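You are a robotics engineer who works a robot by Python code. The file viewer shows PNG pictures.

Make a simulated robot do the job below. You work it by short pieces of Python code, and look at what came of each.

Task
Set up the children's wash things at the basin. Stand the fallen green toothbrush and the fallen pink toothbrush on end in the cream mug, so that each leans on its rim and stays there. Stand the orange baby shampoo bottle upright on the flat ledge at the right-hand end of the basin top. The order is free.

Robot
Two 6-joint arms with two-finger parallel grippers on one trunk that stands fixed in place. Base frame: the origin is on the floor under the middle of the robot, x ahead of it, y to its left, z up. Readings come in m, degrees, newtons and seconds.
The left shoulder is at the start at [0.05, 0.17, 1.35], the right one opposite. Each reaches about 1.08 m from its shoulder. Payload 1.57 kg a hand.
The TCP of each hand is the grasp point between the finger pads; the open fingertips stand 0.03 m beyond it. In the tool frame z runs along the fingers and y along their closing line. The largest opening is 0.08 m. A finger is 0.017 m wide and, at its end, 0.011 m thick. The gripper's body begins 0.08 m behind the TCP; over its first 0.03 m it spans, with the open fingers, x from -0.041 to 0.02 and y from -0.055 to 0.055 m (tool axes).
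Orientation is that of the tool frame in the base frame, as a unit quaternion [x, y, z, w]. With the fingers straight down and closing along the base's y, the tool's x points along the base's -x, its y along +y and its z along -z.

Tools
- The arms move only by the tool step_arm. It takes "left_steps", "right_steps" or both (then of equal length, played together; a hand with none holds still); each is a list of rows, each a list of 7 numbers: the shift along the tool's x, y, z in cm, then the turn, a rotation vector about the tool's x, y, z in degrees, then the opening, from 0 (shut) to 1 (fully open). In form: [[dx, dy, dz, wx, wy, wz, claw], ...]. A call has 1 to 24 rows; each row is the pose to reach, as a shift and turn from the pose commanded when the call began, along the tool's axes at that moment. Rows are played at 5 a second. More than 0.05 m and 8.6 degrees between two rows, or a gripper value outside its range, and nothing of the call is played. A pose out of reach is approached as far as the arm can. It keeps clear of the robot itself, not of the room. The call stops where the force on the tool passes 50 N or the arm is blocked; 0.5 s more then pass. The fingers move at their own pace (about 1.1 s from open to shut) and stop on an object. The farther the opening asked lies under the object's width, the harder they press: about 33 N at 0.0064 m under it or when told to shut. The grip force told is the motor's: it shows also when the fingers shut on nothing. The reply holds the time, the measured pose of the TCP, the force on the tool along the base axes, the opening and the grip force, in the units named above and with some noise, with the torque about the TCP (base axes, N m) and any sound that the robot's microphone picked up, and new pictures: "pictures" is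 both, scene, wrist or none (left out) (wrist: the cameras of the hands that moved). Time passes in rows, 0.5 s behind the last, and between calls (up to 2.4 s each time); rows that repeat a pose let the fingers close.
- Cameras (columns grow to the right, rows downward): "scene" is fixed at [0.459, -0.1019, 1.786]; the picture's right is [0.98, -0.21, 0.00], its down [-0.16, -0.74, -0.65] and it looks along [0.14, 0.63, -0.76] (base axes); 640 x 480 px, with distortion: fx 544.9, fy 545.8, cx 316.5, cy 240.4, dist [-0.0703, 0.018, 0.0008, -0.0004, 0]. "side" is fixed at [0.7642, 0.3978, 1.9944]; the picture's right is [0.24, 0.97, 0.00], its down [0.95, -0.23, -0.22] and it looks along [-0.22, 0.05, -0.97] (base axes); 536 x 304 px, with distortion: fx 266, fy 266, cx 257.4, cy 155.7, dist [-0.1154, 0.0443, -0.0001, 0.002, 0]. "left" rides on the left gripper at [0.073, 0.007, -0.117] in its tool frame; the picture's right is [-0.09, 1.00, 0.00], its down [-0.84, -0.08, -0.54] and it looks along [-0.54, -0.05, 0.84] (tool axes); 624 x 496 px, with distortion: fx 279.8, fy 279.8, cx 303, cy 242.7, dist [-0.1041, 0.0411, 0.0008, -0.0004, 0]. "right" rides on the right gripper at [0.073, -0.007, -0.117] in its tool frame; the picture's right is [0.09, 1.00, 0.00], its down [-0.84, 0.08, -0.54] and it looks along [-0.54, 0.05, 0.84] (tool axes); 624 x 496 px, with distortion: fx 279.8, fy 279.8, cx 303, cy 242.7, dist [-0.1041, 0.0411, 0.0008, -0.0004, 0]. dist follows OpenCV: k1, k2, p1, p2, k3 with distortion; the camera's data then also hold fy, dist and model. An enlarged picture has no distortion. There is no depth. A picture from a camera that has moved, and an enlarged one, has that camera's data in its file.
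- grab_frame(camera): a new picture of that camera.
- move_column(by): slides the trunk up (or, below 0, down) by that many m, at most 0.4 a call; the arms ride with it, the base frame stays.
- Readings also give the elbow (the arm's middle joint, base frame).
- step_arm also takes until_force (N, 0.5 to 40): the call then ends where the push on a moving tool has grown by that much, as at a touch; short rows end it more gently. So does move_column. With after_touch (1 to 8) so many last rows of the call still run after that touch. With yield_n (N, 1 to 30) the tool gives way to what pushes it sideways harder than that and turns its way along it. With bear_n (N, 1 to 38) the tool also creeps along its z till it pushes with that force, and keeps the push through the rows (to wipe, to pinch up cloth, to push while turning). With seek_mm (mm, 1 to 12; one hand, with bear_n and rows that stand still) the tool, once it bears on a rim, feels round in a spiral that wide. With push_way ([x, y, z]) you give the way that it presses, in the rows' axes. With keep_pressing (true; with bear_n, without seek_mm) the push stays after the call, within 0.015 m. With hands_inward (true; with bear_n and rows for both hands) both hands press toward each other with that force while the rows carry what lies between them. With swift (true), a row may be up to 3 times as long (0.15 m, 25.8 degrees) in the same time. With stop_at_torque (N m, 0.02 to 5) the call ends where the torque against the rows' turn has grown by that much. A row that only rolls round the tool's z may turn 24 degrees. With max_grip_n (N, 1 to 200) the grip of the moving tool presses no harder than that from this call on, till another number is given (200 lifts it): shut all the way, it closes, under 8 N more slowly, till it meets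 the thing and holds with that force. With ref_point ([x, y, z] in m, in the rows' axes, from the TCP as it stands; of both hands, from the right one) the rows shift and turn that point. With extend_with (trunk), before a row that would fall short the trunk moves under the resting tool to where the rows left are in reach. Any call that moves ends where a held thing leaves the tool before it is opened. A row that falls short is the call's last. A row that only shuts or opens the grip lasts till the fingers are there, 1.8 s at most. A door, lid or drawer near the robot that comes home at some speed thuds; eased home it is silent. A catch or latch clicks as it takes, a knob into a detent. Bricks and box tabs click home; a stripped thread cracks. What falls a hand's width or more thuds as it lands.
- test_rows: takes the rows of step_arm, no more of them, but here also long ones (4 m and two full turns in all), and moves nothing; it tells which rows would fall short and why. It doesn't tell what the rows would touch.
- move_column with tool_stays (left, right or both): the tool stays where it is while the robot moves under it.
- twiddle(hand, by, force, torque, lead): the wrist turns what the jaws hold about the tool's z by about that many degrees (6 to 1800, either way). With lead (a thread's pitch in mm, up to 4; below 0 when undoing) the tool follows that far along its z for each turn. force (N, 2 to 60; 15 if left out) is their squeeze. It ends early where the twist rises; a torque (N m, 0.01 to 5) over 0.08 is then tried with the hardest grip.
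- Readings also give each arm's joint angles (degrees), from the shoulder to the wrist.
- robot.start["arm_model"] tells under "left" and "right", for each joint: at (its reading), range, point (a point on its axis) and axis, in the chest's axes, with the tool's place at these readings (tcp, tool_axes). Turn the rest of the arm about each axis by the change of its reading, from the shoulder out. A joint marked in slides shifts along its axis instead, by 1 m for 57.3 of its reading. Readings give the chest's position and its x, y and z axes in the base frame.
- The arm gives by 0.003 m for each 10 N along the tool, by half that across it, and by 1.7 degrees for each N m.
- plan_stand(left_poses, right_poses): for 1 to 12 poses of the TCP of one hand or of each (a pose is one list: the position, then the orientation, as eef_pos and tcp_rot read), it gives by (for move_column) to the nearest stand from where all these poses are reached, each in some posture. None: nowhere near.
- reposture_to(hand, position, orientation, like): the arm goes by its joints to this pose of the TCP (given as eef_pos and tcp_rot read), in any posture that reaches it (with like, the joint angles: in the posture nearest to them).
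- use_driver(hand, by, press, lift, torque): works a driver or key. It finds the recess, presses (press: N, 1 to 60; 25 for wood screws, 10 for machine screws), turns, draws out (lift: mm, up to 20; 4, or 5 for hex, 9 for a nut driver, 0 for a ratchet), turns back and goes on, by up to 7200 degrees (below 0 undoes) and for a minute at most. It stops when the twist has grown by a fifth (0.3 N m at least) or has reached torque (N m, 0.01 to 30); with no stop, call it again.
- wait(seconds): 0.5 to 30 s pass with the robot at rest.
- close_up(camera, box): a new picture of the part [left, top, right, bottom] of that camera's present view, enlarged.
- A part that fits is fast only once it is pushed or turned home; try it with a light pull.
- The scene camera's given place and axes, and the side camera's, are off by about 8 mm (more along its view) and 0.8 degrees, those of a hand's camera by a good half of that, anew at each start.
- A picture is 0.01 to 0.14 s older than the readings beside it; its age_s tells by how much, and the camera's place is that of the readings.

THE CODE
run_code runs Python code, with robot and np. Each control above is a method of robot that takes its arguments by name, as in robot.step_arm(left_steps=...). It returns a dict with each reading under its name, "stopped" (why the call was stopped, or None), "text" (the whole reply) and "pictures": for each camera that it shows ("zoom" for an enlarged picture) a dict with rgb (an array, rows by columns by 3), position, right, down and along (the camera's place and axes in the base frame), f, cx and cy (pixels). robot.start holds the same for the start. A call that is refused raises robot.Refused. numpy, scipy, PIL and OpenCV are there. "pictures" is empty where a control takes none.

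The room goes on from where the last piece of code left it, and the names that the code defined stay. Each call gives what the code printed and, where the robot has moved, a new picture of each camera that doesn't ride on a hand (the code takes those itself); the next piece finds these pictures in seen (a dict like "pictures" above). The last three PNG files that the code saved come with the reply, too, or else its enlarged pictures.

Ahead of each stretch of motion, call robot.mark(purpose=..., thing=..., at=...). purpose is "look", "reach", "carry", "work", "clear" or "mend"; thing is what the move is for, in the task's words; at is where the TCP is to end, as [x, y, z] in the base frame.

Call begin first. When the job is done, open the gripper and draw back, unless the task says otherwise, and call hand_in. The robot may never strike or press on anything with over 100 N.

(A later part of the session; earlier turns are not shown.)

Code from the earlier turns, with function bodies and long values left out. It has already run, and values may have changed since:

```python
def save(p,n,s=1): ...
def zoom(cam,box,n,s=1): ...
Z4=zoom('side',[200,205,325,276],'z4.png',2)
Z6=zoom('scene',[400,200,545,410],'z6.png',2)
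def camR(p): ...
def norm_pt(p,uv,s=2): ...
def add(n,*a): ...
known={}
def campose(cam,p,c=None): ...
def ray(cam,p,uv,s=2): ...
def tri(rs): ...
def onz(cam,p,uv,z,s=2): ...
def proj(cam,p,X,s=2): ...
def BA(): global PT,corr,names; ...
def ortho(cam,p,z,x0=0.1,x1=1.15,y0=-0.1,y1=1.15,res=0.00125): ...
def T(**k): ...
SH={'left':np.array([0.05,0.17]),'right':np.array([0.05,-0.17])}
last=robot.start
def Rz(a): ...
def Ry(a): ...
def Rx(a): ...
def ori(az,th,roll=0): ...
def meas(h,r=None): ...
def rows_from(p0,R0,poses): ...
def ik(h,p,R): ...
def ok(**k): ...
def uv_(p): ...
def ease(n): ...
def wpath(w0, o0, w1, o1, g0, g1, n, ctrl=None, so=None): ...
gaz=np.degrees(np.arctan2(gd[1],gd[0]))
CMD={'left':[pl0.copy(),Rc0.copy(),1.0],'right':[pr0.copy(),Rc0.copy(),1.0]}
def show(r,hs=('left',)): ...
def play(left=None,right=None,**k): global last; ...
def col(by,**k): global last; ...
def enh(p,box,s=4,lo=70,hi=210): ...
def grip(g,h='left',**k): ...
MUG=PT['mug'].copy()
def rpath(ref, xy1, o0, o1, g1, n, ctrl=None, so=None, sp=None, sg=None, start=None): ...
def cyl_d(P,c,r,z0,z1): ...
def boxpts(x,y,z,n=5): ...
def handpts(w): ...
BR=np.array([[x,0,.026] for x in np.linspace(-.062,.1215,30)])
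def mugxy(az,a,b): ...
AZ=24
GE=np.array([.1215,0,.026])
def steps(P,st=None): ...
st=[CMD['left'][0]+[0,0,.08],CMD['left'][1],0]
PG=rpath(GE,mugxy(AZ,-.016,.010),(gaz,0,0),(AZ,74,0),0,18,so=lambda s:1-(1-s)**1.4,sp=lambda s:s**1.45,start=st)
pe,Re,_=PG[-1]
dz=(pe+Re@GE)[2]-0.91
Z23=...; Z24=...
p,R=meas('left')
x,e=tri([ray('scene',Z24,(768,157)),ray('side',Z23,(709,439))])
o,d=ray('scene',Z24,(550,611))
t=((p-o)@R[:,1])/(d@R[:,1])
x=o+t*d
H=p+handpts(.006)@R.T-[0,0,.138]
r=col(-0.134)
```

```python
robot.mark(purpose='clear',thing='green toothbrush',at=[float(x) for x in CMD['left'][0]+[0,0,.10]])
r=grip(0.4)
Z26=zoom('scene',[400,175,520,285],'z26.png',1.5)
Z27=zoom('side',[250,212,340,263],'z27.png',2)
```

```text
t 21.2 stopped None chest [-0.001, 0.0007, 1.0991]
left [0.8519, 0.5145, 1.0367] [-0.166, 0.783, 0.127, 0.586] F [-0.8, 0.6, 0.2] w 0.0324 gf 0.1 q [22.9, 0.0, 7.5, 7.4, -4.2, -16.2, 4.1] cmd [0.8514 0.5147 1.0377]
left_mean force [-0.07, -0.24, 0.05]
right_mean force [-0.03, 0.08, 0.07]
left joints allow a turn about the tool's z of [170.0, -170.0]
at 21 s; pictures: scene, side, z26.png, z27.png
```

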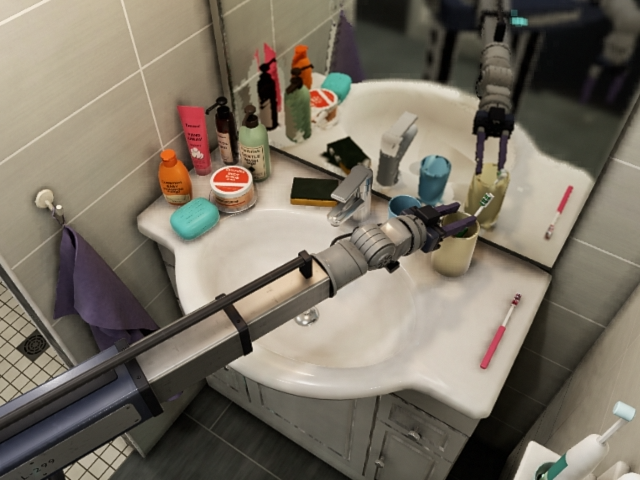

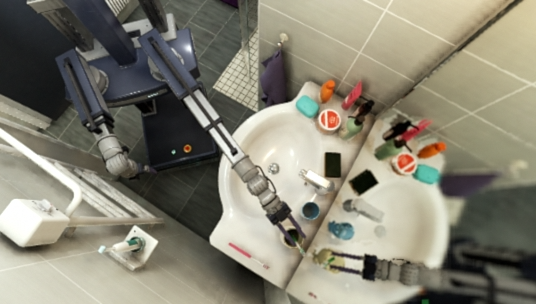

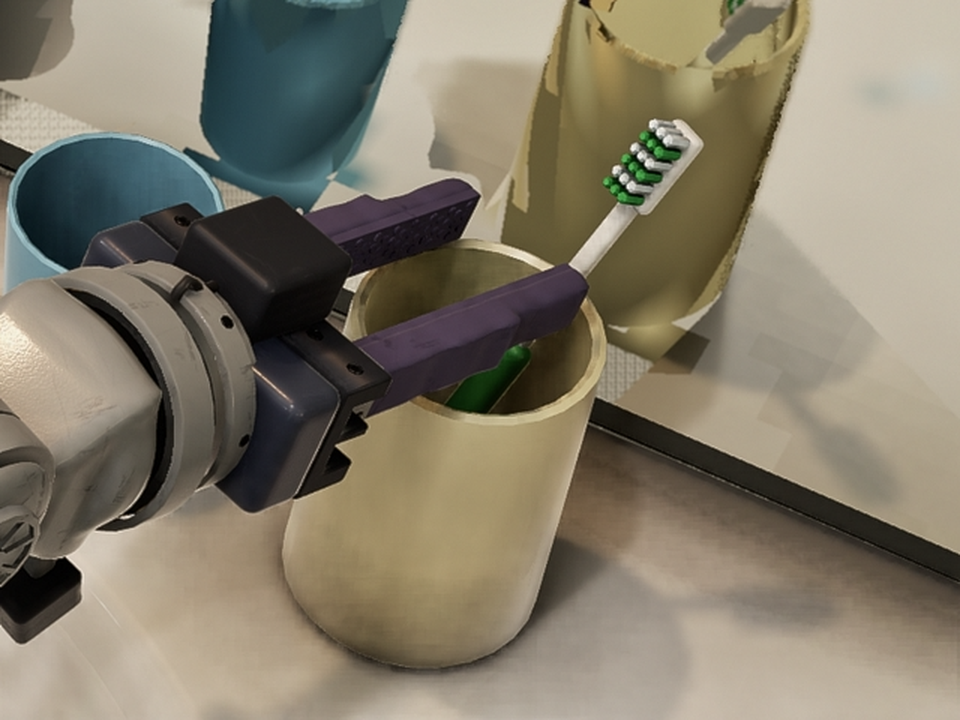

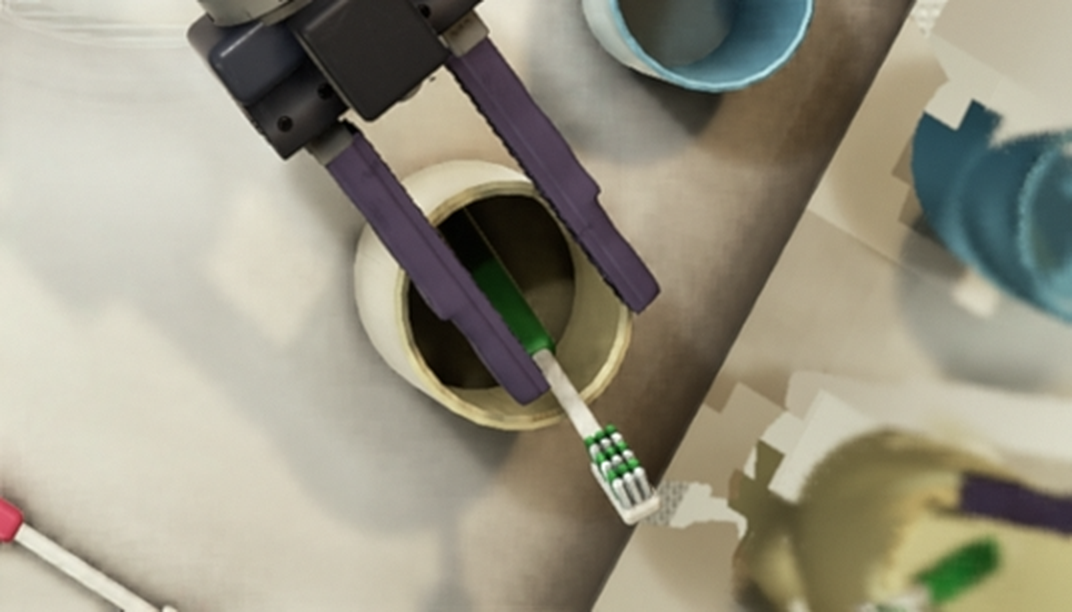

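```python
gt,e1=tri([ray('scene',Z26,(689,133),1.5),ray('side',Z27,(643,510))]); gj,e2=tri([ray('scene',Z26,(522,345),1.5),ray('side',Z27,(541,351))])
d=(gt-gj)/np.linalg.norm(gt-gj); print(gt,e1,gj,e2,np.linalg.norm(gt-gj),'az',np.degrees(np.arctan2(d[1],d[0])),'lean',np.degrees(np.arccos(d[2])),'foot',gt-.185*d,gt-.185*d-MUG)
GA=np.array([gt-t*d for t in np.linspace(0,.185,38)])
pd=PT['p_h']-PT['p_end']; paz=np.degrees(np.arctan2(pd[1],pd[0])); pd=Rz(paz)@[1,0,0]
PK=PT['p_j']+0.022*pd; print(paz,PK)
GP=np.array([0,0,.026])
st=[CMD['left'][0]+[0,0,.085],CMD['left'][1],.4]
PP=rpath(GP,PK,(AZ,74,0),(paz,6,0),.4,15,ctrl=(0.85,0.40),so=lambda s:s**1.25,sp=lambda s:1-(1-s)**1.2,start=st)
from scipy.spatial.distance import cdist
for p,R,g in PP:
    H=p+handpts(.033)@R.T
    print(ik('left',p,R).round(3),p+R@GP,round(cyl_d(H,MUG,.04,.9,1.012).min(),3),round(cdist(H,GA).min(),3),round(H[:,2].min(),3))
print(steps(PP,st))
p,R,_=CMD['left']; print([round(cdist(p+handpts(.033)@R.T+[0,0,z],GA).min(),3) for z in np.arange(0,.09,.01)])
```

```text
[0.9195 0.5221 1.07  ] [0.1, 0.1] [0.8797 0.5133 0.9986] [1.0, 1.0] 0.08219040483072185 az 12.558307157118856 lean 29.71111274436739 foot [0.83   0.5022 0.9093] [-0.0323 -0.0064 -0.1024]
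45.35821919262579 [0.9185 0.3536 0.9088]
[ 22.727   0.659   1.183   4.663 -16.352  -4.858] [0.8735 0.521  1.1143] 0.093 0.054 1.061
[ 21.731   0.655   1.183   8.7   -17.888  -9.135] [0.8716 0.5098 1.1086] 0.087 0.056 1.059
[ 20.038   0.651   1.183  14.074 -21.286 -15.059] [0.8693 0.4919 1.0967] 0.075 0.059 1.056
[ 17.852   0.651   1.183  18.462 -26.654 -20.484] [0.8679 0.4702 1.0786] 0.057 0.06 1.051
[ 15.822   0.656   1.183  20.58  -32.581 -24.018] [0.8684 0.4503 1.0593] 0.038 0.062 1.046
[ 14.032   0.668   1.183  21.146 -38.8   -26.395] [0.8705 0.4324 1.0395] 0.022 0.066 1.03
[ 12.543   0.684   1.183  20.611 -45.154 -28.072] [0.8741 0.4162 1.0201] 0.027 0.074 1.011
[ 11.394   0.706   1.183  19.258 -51.545 -29.326] [0.8791 0.4019 1.0014] 0.039 0.083 0.993
[ 10.598   0.731   1.183  17.268 -57.918 -30.339] [0.8853 0.3892 0.9843] 0.052 0.094 0.976
[ 10.153   0.759   1.183  14.764 -64.245 -31.238] [0.8925 0.3782 0.9691] 0.064 0.105 0.961
[ 10.04    0.79    1.183  11.828 -70.512 -32.118] [0.9004 0.3688 0.9563] 0.075 0.116 0.949
[ 10.237   0.822   1.183   8.507 -76.713 -33.056] [0.9086 0.361  0.9465] 0.078 0.113 0.94
[ 10.581   0.847   1.183   5.75  -81.363 -33.841] [0.9146 0.3563 0.9413] 0.075 0.109 0.936
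[ 10.876   0.862   1.183   3.996 -84.131 -34.343] [0.9177 0.3541 0.9392] 0.073 0.106 0.934
[ 10.999   0.866   1.183   3.395 -85.05  -34.506] [0.9185 0.3536 0.9386] 0.072 0.105 0.934
(np.float64(0.027259670556472035), np.float64(7.274506228996488))
[np.float64(0.01), np.float64(0.015), np.float64(0.02), np.float64(0.025), np.float64(0.03), np.float64(0.034), np.float64(0.039), np.float64(0.044), np.float64(0.05)]
at 21 s; pictures: none, as the robot has not moved
```

```python
r=col(0.085)
PP=rpath(GP,PK,(AZ,74,0),(paz,6,0),.4,15,ctrl=(0.835,0.385),so=lambda s:s**1.25,sp=lambda s:1-(1-s)**1.2)
print(min(cyl_d(p+handpts(.033)@R.T,MUG,.04,.9,1.012).min() for p,R,g in PP),steps(PP))
robot.mark(purpose='reach',thing='pink toothbrush',at=[float(PP[-1][0][0]),float(PP[-1][0][1]),0.932])
r=play(PP,pictures='wrist'); st4=last
Z28=zoom('left',[220,60,390,270],'z28.png',2)
Z29=zoom('scene',[455,280,565,375],'z29.png',2)
Z30=zoom('side',[250,212,340,263],'z30.png',2)
```

```text
t 22.8 stopped None chest [0.0004, 0.0008, 1.182]
left [0.8531, 0.5154, 1.1213] [-0.167, 0.781, 0.127, 0.588] F [-0.4, 0.2, -0.3] w 0.0324 gf 0.1 q [22.9, 0.0, 7.5, 7.5, -4.1, -16.0, 4.1] cmd [0.8514 0.5147 1.1227]
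0.0283687268540348 (np.float64(0.02885779074052023), np.float64(7.274506228996488))
t 26.2 stopped None chest [0.0007, 0.0006, 1.1821]
left [0.918, 0.3517, 0.9628] [-0.384, 0.922, 0.023, 0.047] F [0.4, 0.5, -0.8] w 0.0324 gf 0.0 q [10.9, 0.0, 13.4, 13.4, -3.6, -85.2, 34.3] cmd [0.9166 0.3516 0.9645]
left joints allow a turn about the tool's z of [200.0, -130.0]
at 26 s; pictures: scene, side, z28.png, z29.png, z30.png
```

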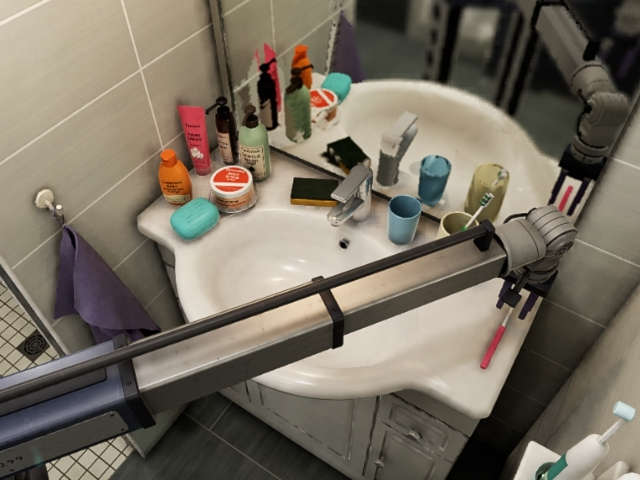

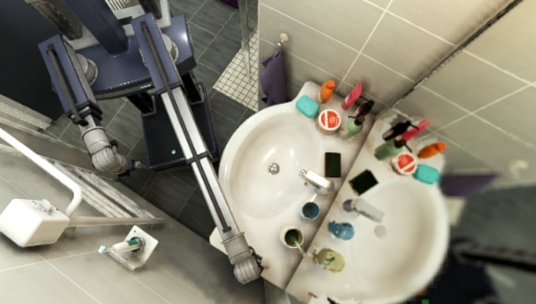

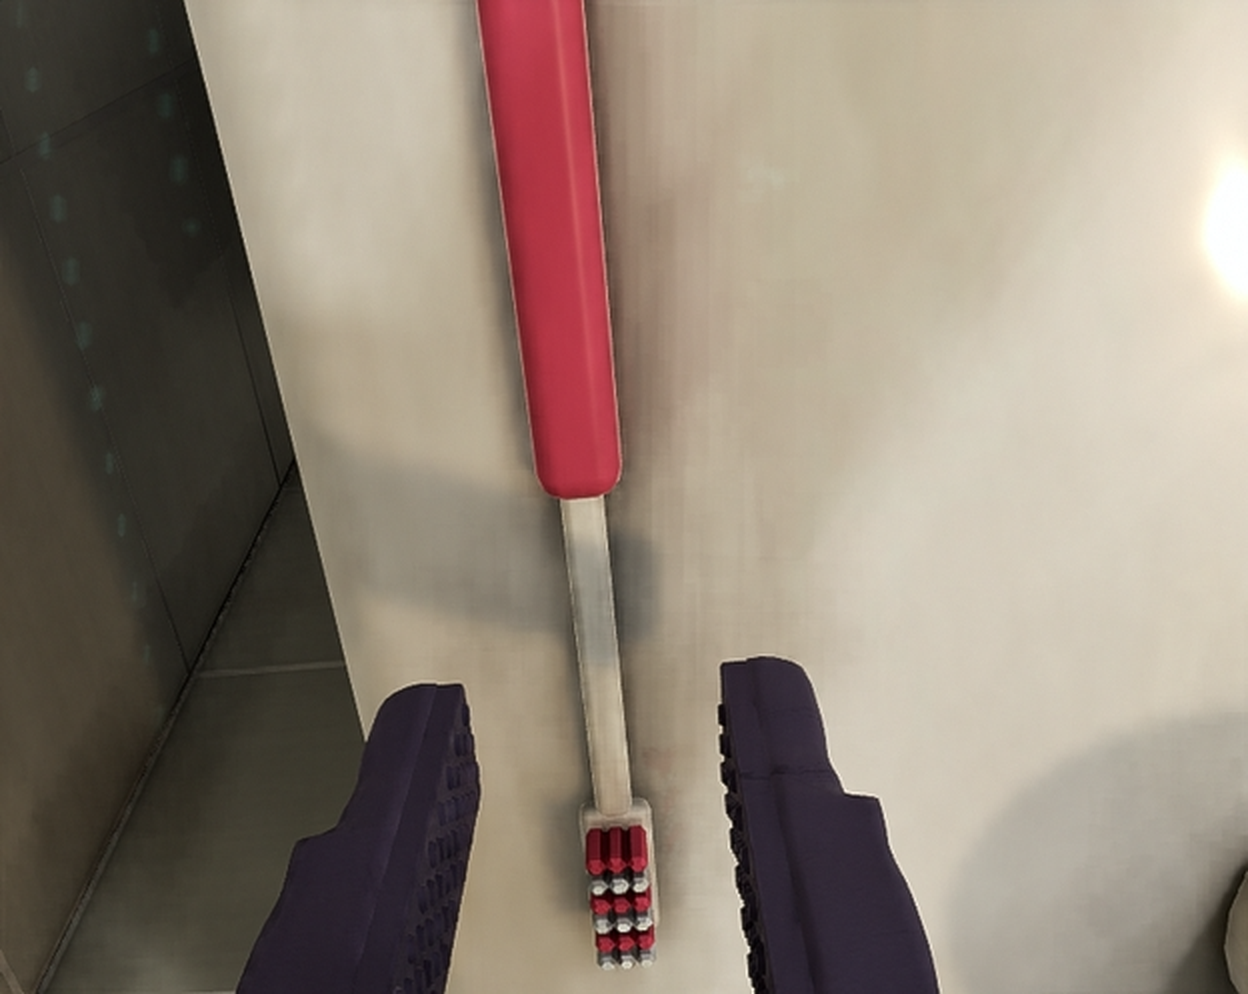

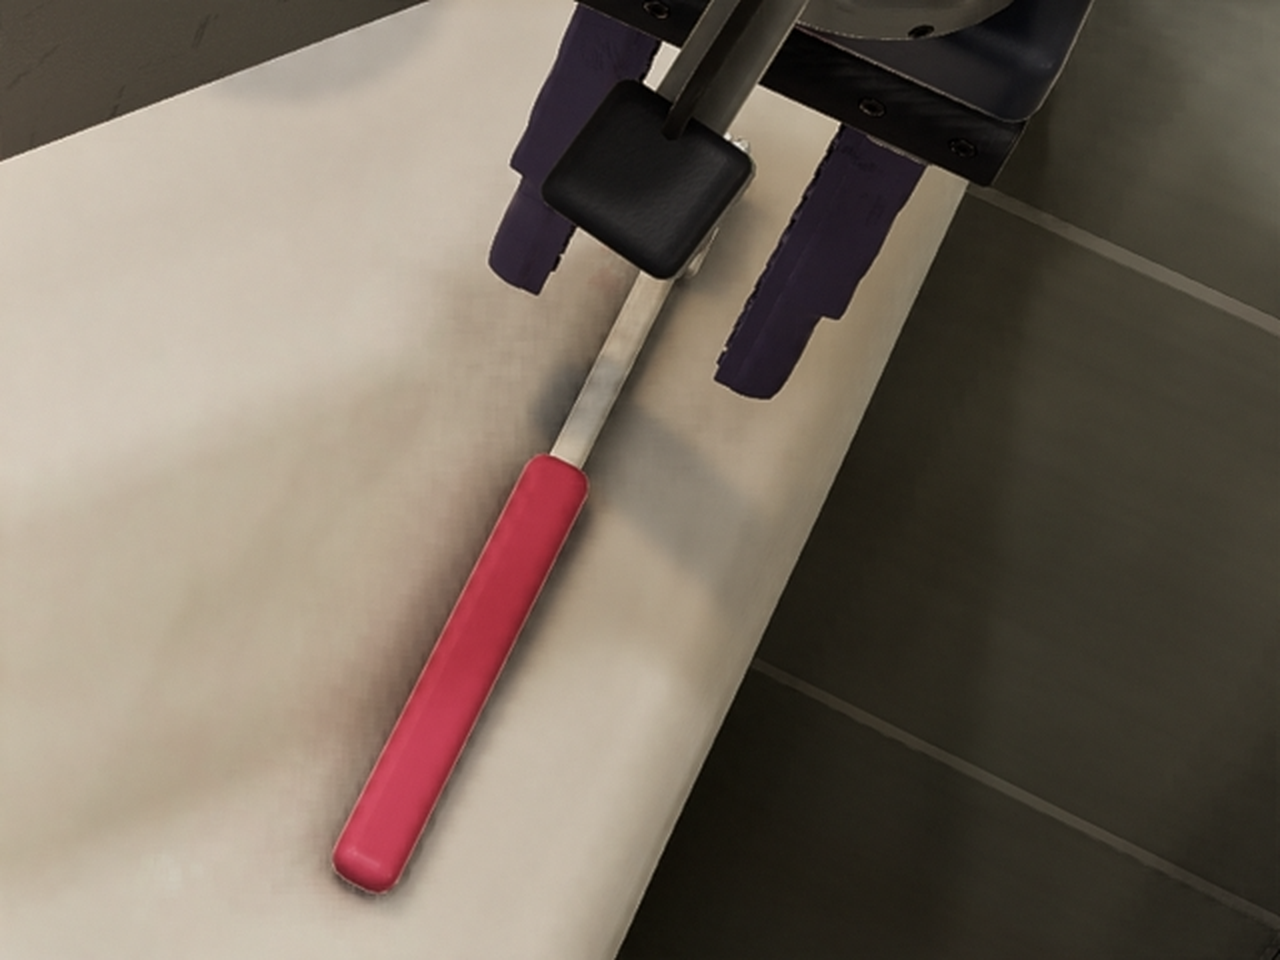

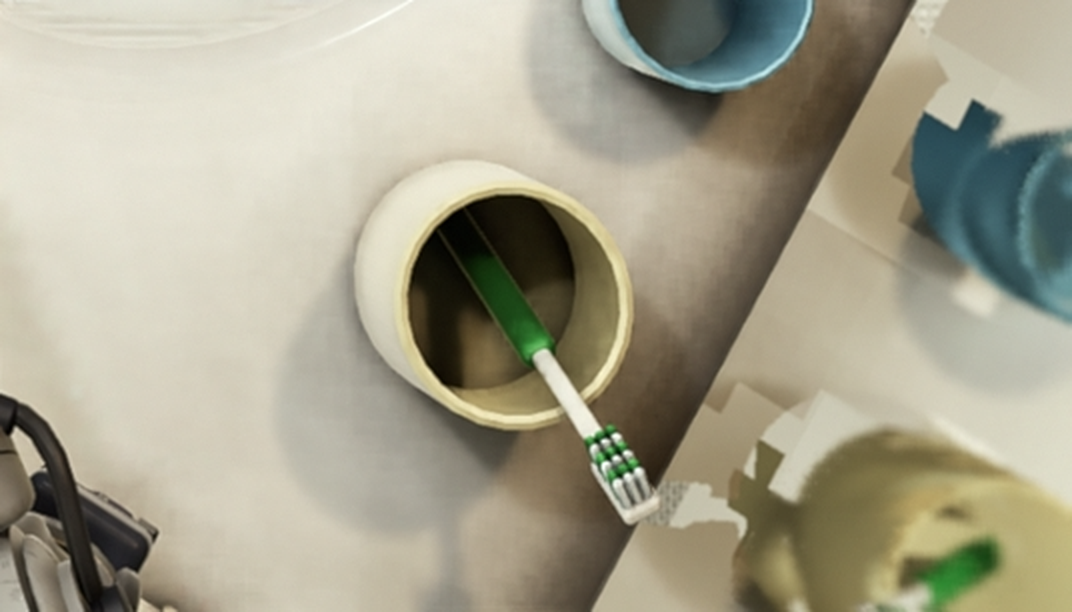

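```python
p,R=meas('left',st4)
known['f4+']=p+R@[0.0075,0.0166,0.03]; known['f4-']=p+R@[0.0075,-0.0166,0.03]
add('f4+',('left',Z28,(722,663)),('scene',Z29,(537,294)))
add('f4-',('left',Z28,(463,684)),('scene',Z29,(714,379)))
add('p_j',('left',Z28,(582,498))); add('p_h',('left',Z28,(614,805))); add('p_tip',('left',Z28,(628,963)))
import io,contextlib
with contextlib.redirect_stdout(io.StringIO()): BA()
for n in ('g_j','g_h','g_tip','p_end','p_j','p_h','p_tip','f4+','f4-','f2+','f2-','mug'): print(n,PT[n],Rz(-paz)@(PT[n]-p-R@GP))
print(known['f4+'],known['f4-'],CMD['left'][0]+CMD['left'][1]@[0.0075,0,.03])
```

```text
g_j [0.7827 0.3113 0.9085] [-0.1265  0.0677 -0.0284]
g_h [0.8034 0.3622 0.9067] [-0.0758  0.0888 -0.0302]
g_tip [0.813  0.3864 0.9165] [-0.0518  0.0989 -0.0204]
p_end [0.8335 0.2669 0.9051] [-0.1224  0.0004 -0.0318]
p_j [0.9038 0.3383 0.909 ] [-0.0222  0.0006 -0.0279]
p_h [0.9415 0.3764 0.9077] [ 0.0314  0.0004 -0.0293]
p_tip [0.9597 0.3945 0.9185] [ 0.0571  0.0002 -0.0184]
f4+ [0.9021 0.3609 0.9321] [-0.0074  0.0176 -0.0048]
f4- [0.9263 0.3369 0.9318] [-0.0074 -0.0164 -0.0052]
f2+ [0.7701 0.3305 0.9201] [-0.1217  0.0901 -0.0168]
f2- [0.8028 0.3174 0.9202] [-0.1081  0.0577 -0.0168]
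mug [0.8628 0.5089 1.0121] [0.0703 0.1496 0.0751]
[0.903  0.3604 0.9323] [0.9266 0.3371 0.9321] [0.9135 0.3486 0.9339]
at 26 s; pictures: none, as the robot has not moved
```

```python
r=col(-0.0311,until_force=4)
Z31=zoom('scene',[455,280,565,375],'z31.png',1.5)
if r['stopped'] is None and abs(r['left_wrist_force'][2])<3:
    r=grip(0,max_grip_n=18); st5=last
    Z32=zoom('left',[200,20,400,280],'z32.png',1.5)
```

```text
t 28.6 stopped None chest [-0.0003, -0.0007, 1.1507]
left [0.9178, 0.3517, 0.9323] [-0.384, 0.922, 0.022, 0.048] F [0.6, 0.1, 0.6] w 0.0324 gf 0.1 q [10.9, 0.0, 13.4, 13.4, -3.6, -85.1, 34.3] cmd [0.9166 0.3516 0.9334]
t 30.9 stopped None chest [-0.0007, -0.0009, 1.1504]
left [0.9175, 0.352, 0.9323] [-0.384, 0.922, 0.019, 0.047] F [0.0, 0.0, 2.6] w 0.0053 gf 16.9 q [11.0, 0.0, 13.4, 13.3, -3.2, -85.1, 34.2] cmd [0.9166 0.3516 0.9334]
left_mean force [0.06, -0.03, 1.17]
right_mean force [0.11, -0.04, -0.2]
left joints allow a turn about the tool's z of [200.0, -130.0]
at 31 s; pictures: scene, side, z31.png, z32.png
```

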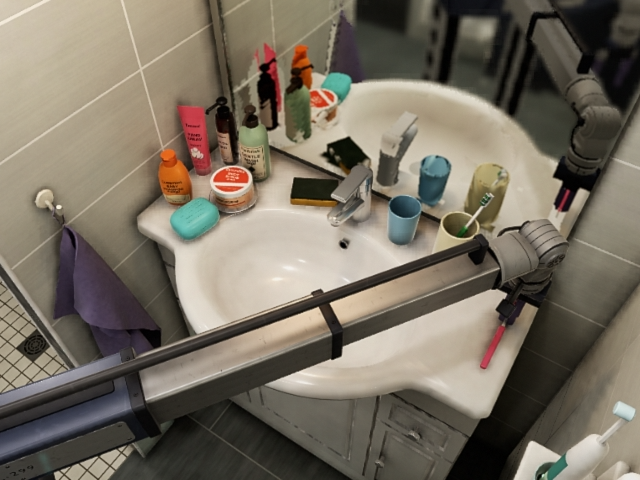

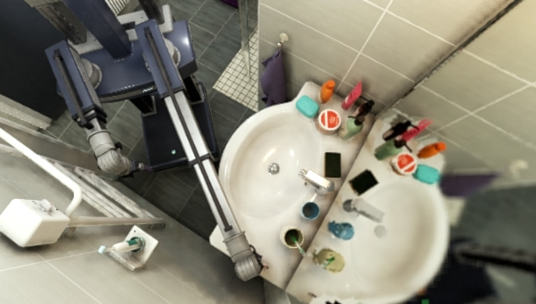

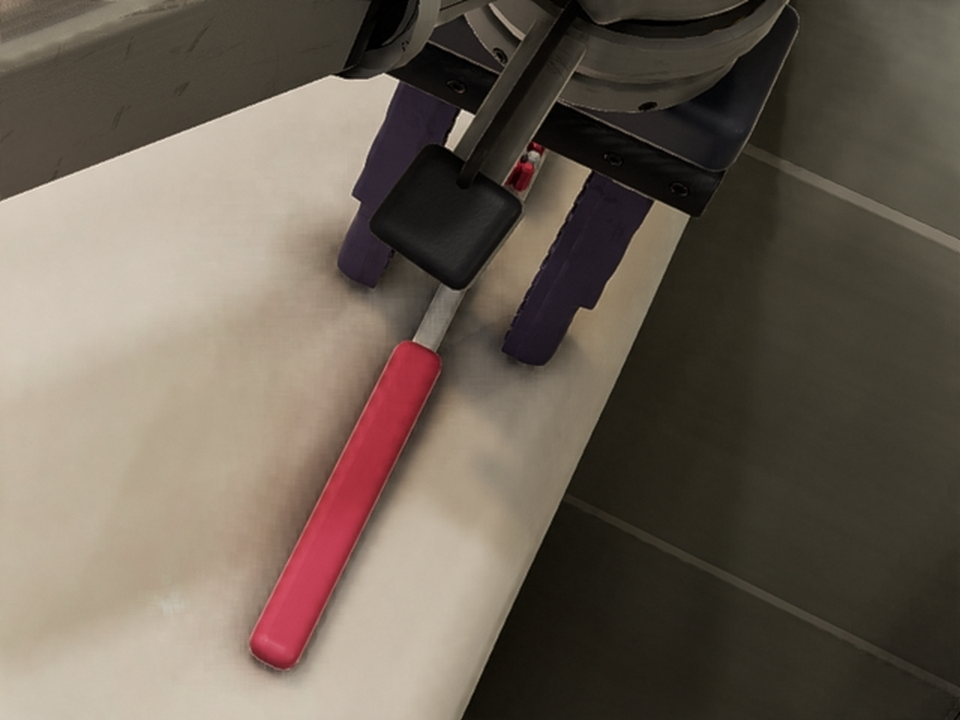

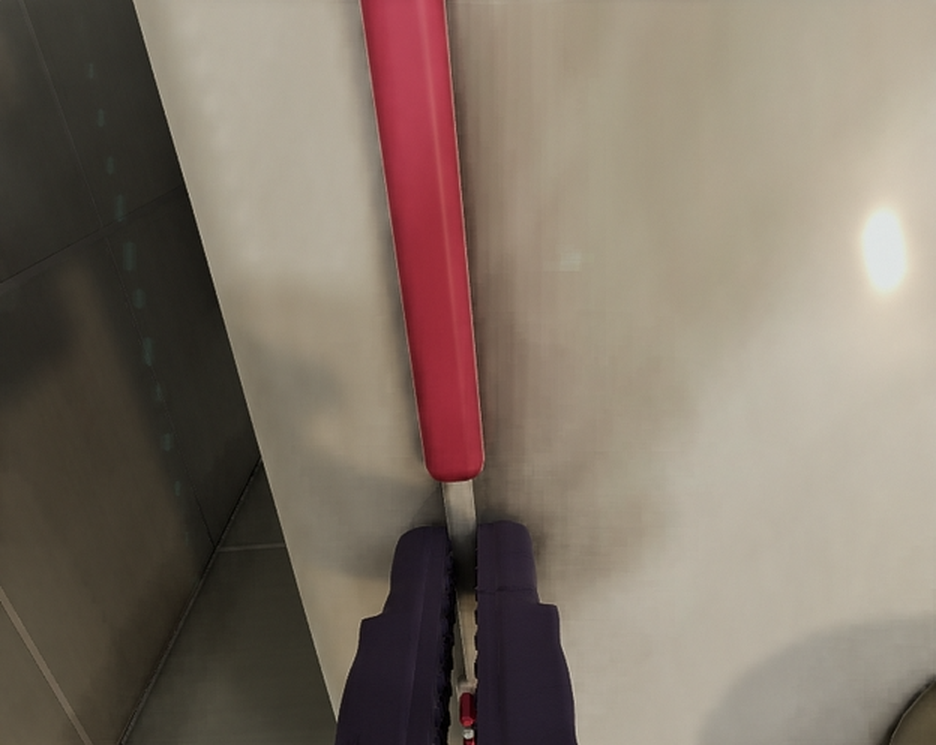

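```python
MUG=PT['mug'].copy()
gt,e1=tri([ray('scene',Z26,(689,133),1.5),ray('side',Z27,(643,510))]); gj,e2=tri([ray('scene',Z26,(522,345),1.5),ray('side',Z27,(541,351))])
d=(gt-gj)/np.linalg.norm(gt-gj); GA=np.array([gt-t*d for t in np.linspace(0,.185,38)])
print([Rz(-12.5)@(x-MUG) for x in (gt,gj,GA[-1])], onz('side',Z30,(516,305),MUG[2])-MUG)
p,R=meas('left',st5)
PE=R.T@(PT['p_end']-p); print(PE); PE=np.array([.1225,0,.0155])
BRP=np.array([PE+(np.array([0,0,.0265])-PE)*t for t in np.linspace(0,1.5,30)])
st=[CMD['left'][0]+[0,0,.062],CMD['left'][1],0]
PG=rpath(PE,mugxy(12.5,-.012,.0162),(paz,6,0),(21,81,0),0,18,ctrl=(0.80,0.40),so=lambda s:1-(1-s)**1.45,sp=lambda s:s**1.4,start=st)
for p,R,g in PG:
    B=p+BRP@R.T; H=p+handpts(.006)@R.T
    print(ik('left',p,R).round(3),B[0],round(cyl_d(B,MUG,.04,.9,1.012).min(),3),round(cdist(B,GA).min(),3),round(cdist(H,GA).min(),3),round(max(uv_(b)[1] for b in B),3))
print(steps(PG,st))
```

```text
[array([0.0588, 0.0009, 0.0583]), array([ 0.018 ,  0.0008, -0.0131]), array([-0.0329,  0.0007, -0.1024])] [ 0.0001 -0.0001  0.    ]
[ 0.1217 -0.0003  0.0149]
[ 10.838   0.863   1.214   3.935 -84.235 -34.402] [0.832  0.2665 0.9656] 0.11 0.145 0.112 0.961
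[ 10.434   0.853   1.214   5.515 -81.789 -34.06 ] [0.8315 0.2687 0.9612] 0.111 0.145 0.116 0.962
[  9.912   0.836   1.214   8.019 -77.713 -33.505] [0.8303 0.274  0.9554] 0.111 0.143 0.122 0.963
[  9.424   0.811   1.214  11.262 -72.008 -32.81 ] [0.8282 0.2838 0.9504] 0.109 0.138 0.129 0.963
[  9.187   0.783   1.214  14.56  -65.567 -32.126] [0.8257 0.2971 0.9488] 0.104 0.131 0.133 0.962
[  9.286   0.755   1.214  17.444 -59.149 -31.498] [0.8233 0.3123 0.951 ] 0.098 0.122 0.125 0.961
[  9.728   0.728   1.214  19.869 -52.766 -30.849] [0.8214 0.3289 0.9567] 0.092 0.114 0.116 0.959
[ 10.518   0.704   1.214  21.76  -46.438 -30.08 ] [0.8199 0.3468 0.9651] 0.087 0.107 0.108 0.957
[ 11.647   0.682   1.214  22.995 -40.198 -29.056] [0.8192 0.3659 0.9757] 0.08 0.105 0.101 0.956
[ 13.091   0.664   1.214  23.39  -34.1   -27.58 ] [0.8194 0.3859 0.988 ] 0.071 0.105 0.096 0.956
[ 14.804   0.65    1.214  22.647 -28.228 -25.339] [0.8206 0.4068 1.0012] 0.061 0.103 0.093 0.958
[ 16.724   0.641   1.214  20.267 -22.709 -21.816] [0.823  0.4285 1.0147] 0.047 0.1 0.091 0.962
[ 18.771   0.637   1.214  15.393 -17.736 -16.122] [0.8268 0.4509 1.0279] 0.032 0.087 0.092 0.968
[ 20.854   0.639   1.214   6.672 -13.604  -6.862] [0.832  0.4739 1.0401] 0.029 0.074 0.097 0.978
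[ 22.646   0.644   1.214  -5.2   -11.004   5.297] [0.8379 0.4948 1.0492] 0.037 0.065 0.101 0.989
[ 23.852   0.651   1.214 -15.312  -9.961  15.535] [0.843  0.5099 1.0541] 0.042 0.06 0.103 1.0
[ 24.525   0.657   1.214 -20.9    -9.726  21.178] [0.8464 0.519  1.0561] 0.044 0.057 0.103 1.007
[ 24.735   0.659   1.214 -22.359  -9.739  22.653] [0.8475 0.5221 1.0564] 0.044 0.057 0.103 1.01
(np.float64(0.0240893421914558), np.float64(7.449053228159208))
at 31 s; pictures: none, as the robot has not moved
```

```python
pe,Re,_=PG[-1]; dz=(pe+Re@PE)[2]-0.911
robot.mark(purpose='carry',thing='pink toothbrush',at=[float(x) for x in pe-[0,0,dz]])
r=col(0.053)
if r['stopped'] is None and r['left_width']>0.003:
    PG=rpath(PE,mugxy(12.5,-.012,.0162),(paz,6,0),(21,81,0),0,18,ctrl=(0.80,0.40),so=lambda s:1-(1-s)**1.45,sp=lambda s:s**1.4)
    r=play(PG,pictures='wrist'); W4=r['pictures']['left']; save(W4,'w4.png',1.5)
    Z33=zoom('side',[250,212,340,263],'z33.png',2)
    Z34=zoom('scene',[400,115,530,255],'z34.png',2)
    st6=last
```

```text
t 32.8 stopped the held thing left the tool; the commanded pose is now the measured one chest [0.001, 0.0001, 1.2045]
left [0.9175, 0.3516, 0.985] [-0.384, 0.922, 0.019, 0.047] F [0.1, 0.5, -0.5] w 0.0001 gf 25.6 q [11.1, 0.0, 13.4, 13.3, -3.3, -85.0, 34.2] cmd [0.9166 0.3516 0.9875]
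at 33 s; pictures: scene, side
```

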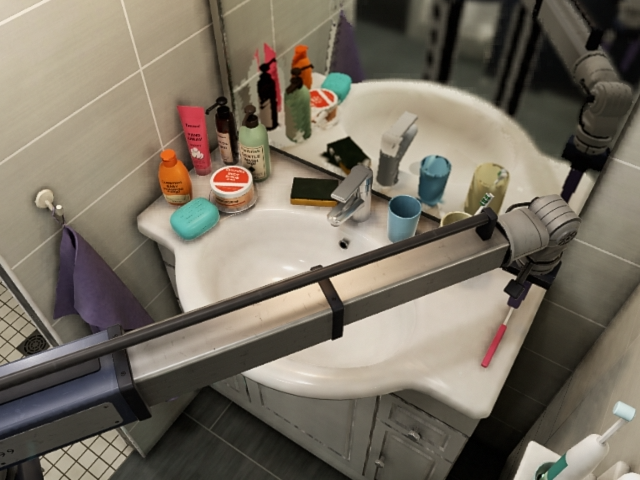

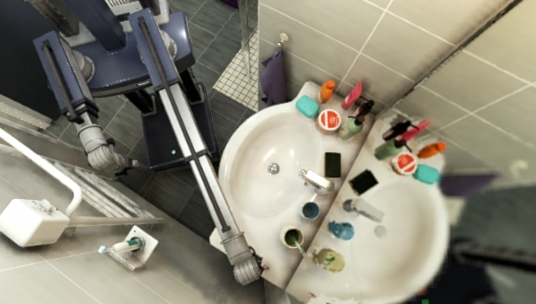

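```python
print(last['text'])
Z35=zoom('left',[220,30,390,240],'z35.png',2)
Z36=zoom('scene',[455,280,565,375],'z36.png',2)
st7=last
```

```text
time_s: 32.8
left_eef_pos: [0.9175, 0.3516, 0.985]
left_tcp_rot: [-0.384, 0.922, 0.019, 0.047]
left_wrist_force: [0.1, 0.5, -0.5]
left_torque: [0.01, -0.01, 0.0]
left_width: 0.0001
left_grip_force: 25.6
left_joint angles: [11.1, 0.0, 13.4, 13.3, -3.3, -85.0, 34.2]
left_elbow: [0.8018, 0.3178, 1.2044]
right_eef_pos: [0.4704, -0.0378, 0.9852]
right_tcp_rot: [0.0, 1.0, 0.0, 0.0]
right_wrist_force: [0.0, -0.1, 0.4]
right_torque: [-0.01, -0.01, -0.01]
right_width: 0.0797
right_grip_force: 0.2
right_joint angles: [-17.4, 0.0, 0.3, 2.0, -0.1, -90.0, 17.4]
right_elbow: [0.375, -0.0679, 1.2042]
trunk travel left (down, up): [-0.71, 0.26]
chest position: [0.001, 0.0001, 1.2045]
chest axes: [[1.0, 0.0, -0.0006], [0.0, 1.0, -0.0004], [0.0006, 0.0004, 1.0]]
stopped: the held thing left the tool; the commanded pose is now the measured one
at 33 s; pictures: z35.png, z36.png
```

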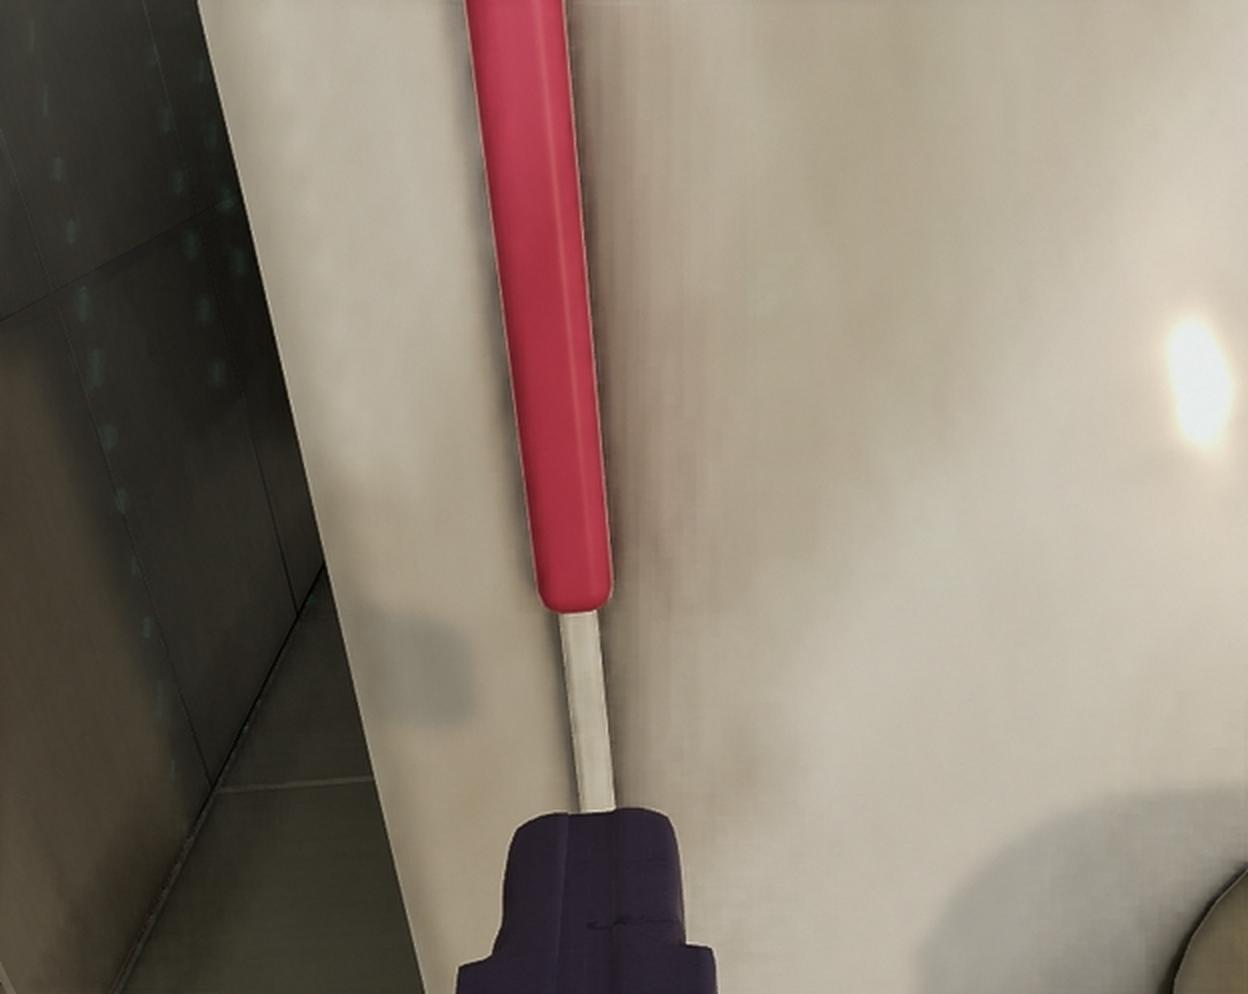

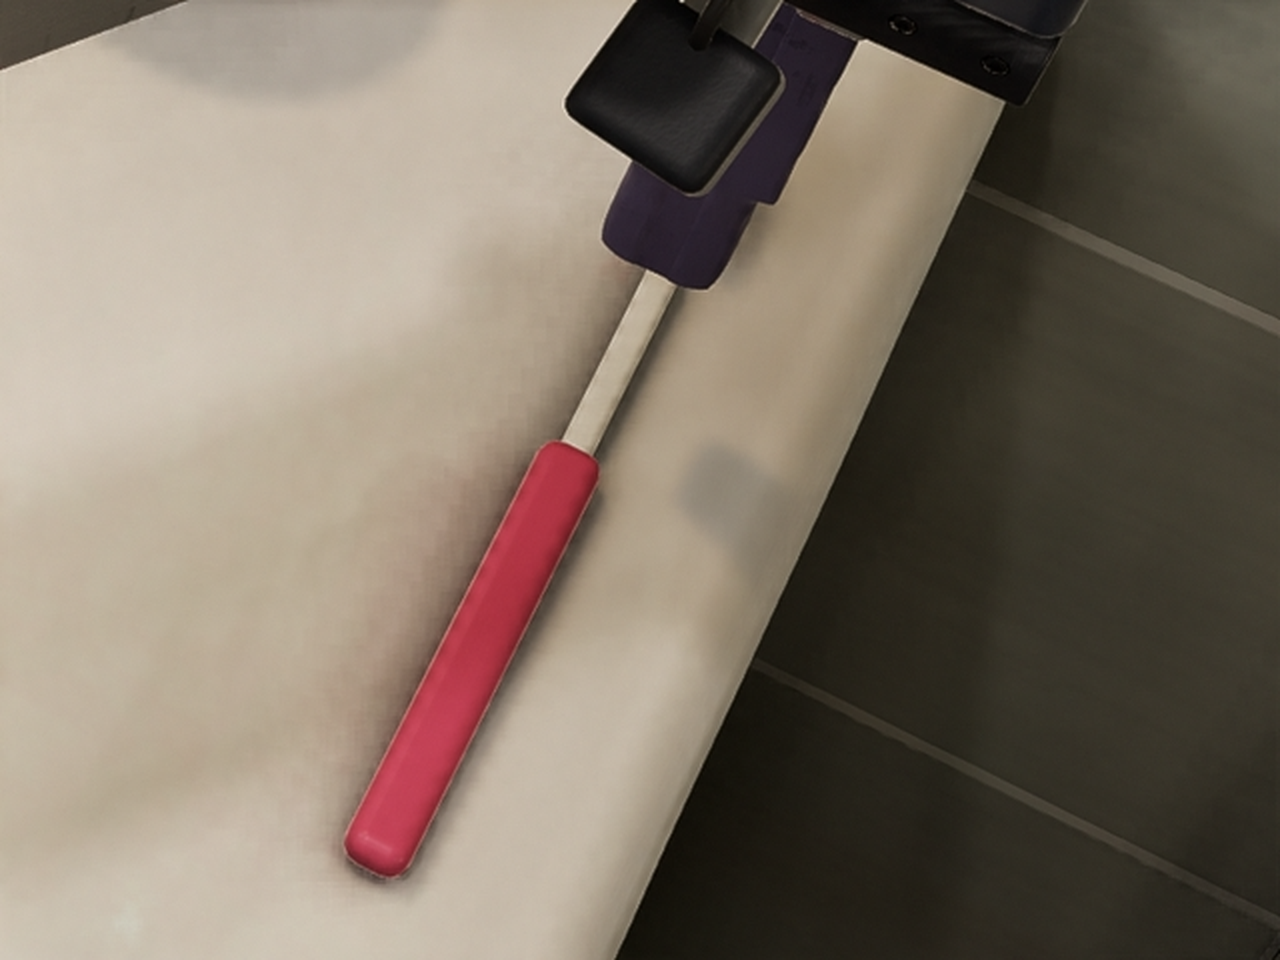

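```python
p,R=meas('left',st7); CMD['left']=[np.array([0.9175,0.3517,0.9852]),R,0.0]
pj=onz('scene',Z36,(577,447),0.909); pj2=onz('left',Z35,(578,613),0.909); pe_=onz('scene',Z36,(375,868),0.905)
print(pj,pj2,pe_,np.degrees(np.arctan2(*(pj-pe_)[1::-1])))
pj=(pj+pj2)/2; PK2=pj-0.0095*pd; print(PK2,np.hypot(*(PK2[:2]-SH['left'])))
robot.mark(purpose='mend',thing='pink toothbrush',at=[float(PK2[0]),float(PK2[1]),0.931])
PP=rpath(GP,PK2,(paz,5.8,0),(paz,0,0),.4,4)
r=play(PP); st8=last
Z37=zoom('left',[220,30,390,240],'z37.png',2)
```

```text
[0.907  0.3402 0.909 ] [0.9082 0.3411 0.909 ] [0.837  0.2687 0.905 ] 45.62000561993054
[0.9009 0.3339 0.909 ] 0.8665634917058133
t 34.0 stopped None chest [0.0009, 0.0001, 1.2045]
left [0.9003, 0.3344, 0.983] [-0.384, 0.923, 0.003, 0.001] F [-0.2, 0.4, 0.5] w 0.0317 gf 0.1 q [10.9, 0.0, 13.3, 13.3, -0.3, -89.9, 34.3] cmd [0.9009 0.3339 0.9841]
left joints allow a turn about the tool's z of [200.0, -130.0]
at 34 s; pictures: scene, side, z37.png
```

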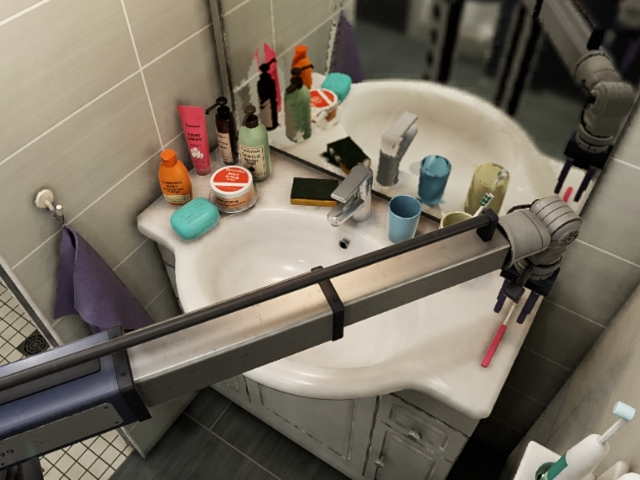

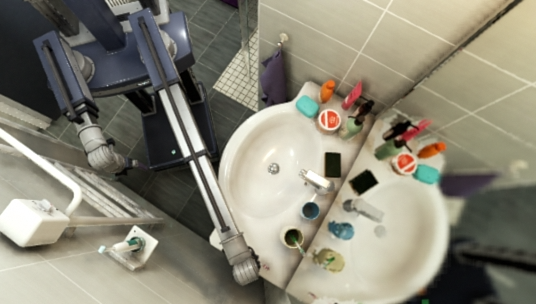

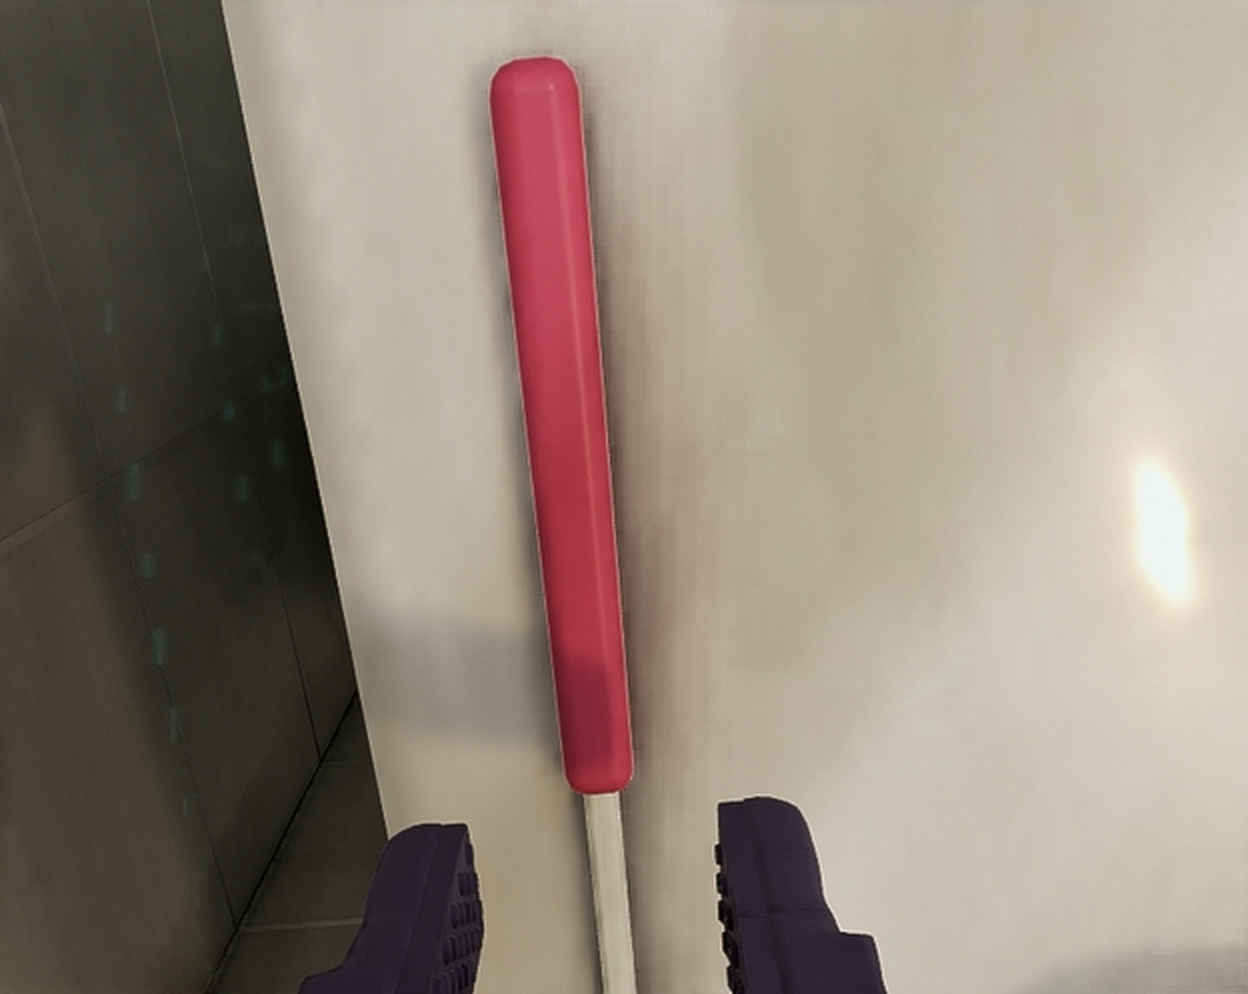

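```python
p,R=meas('left'); print(R.T@(onz('left',Z37,(601,794),.909)-p))
r=col(-0.0540,until_force=4)
Z38=zoom('scene',[455,280,565,375],'z38.png',1.5)
Z39=zoom('left',[250,140,360,260],'z39.png',1.5)
```

```text
[-0.0105 -0.0013  0.074 ]
t 38.5 stopped the force on the tool changed by as much as was asked; the commanded pose is now the measured one chest [-0.0001, -0.0008, 1.1504]
left [0.9012, 0.3352, 0.9299] [-0.384, 0.923, 0.002, 0.002] F [-0.3, 1.0, 2.8] w 0.0314 gf 0.0 q [10.9, 0.0, 13.4, 13.3, -0.2, -89.9, 34.3] cmd [0.9009 0.3339 0.93  ]
at 39 s; pictures: scene, side, z38.png, z39.png
```

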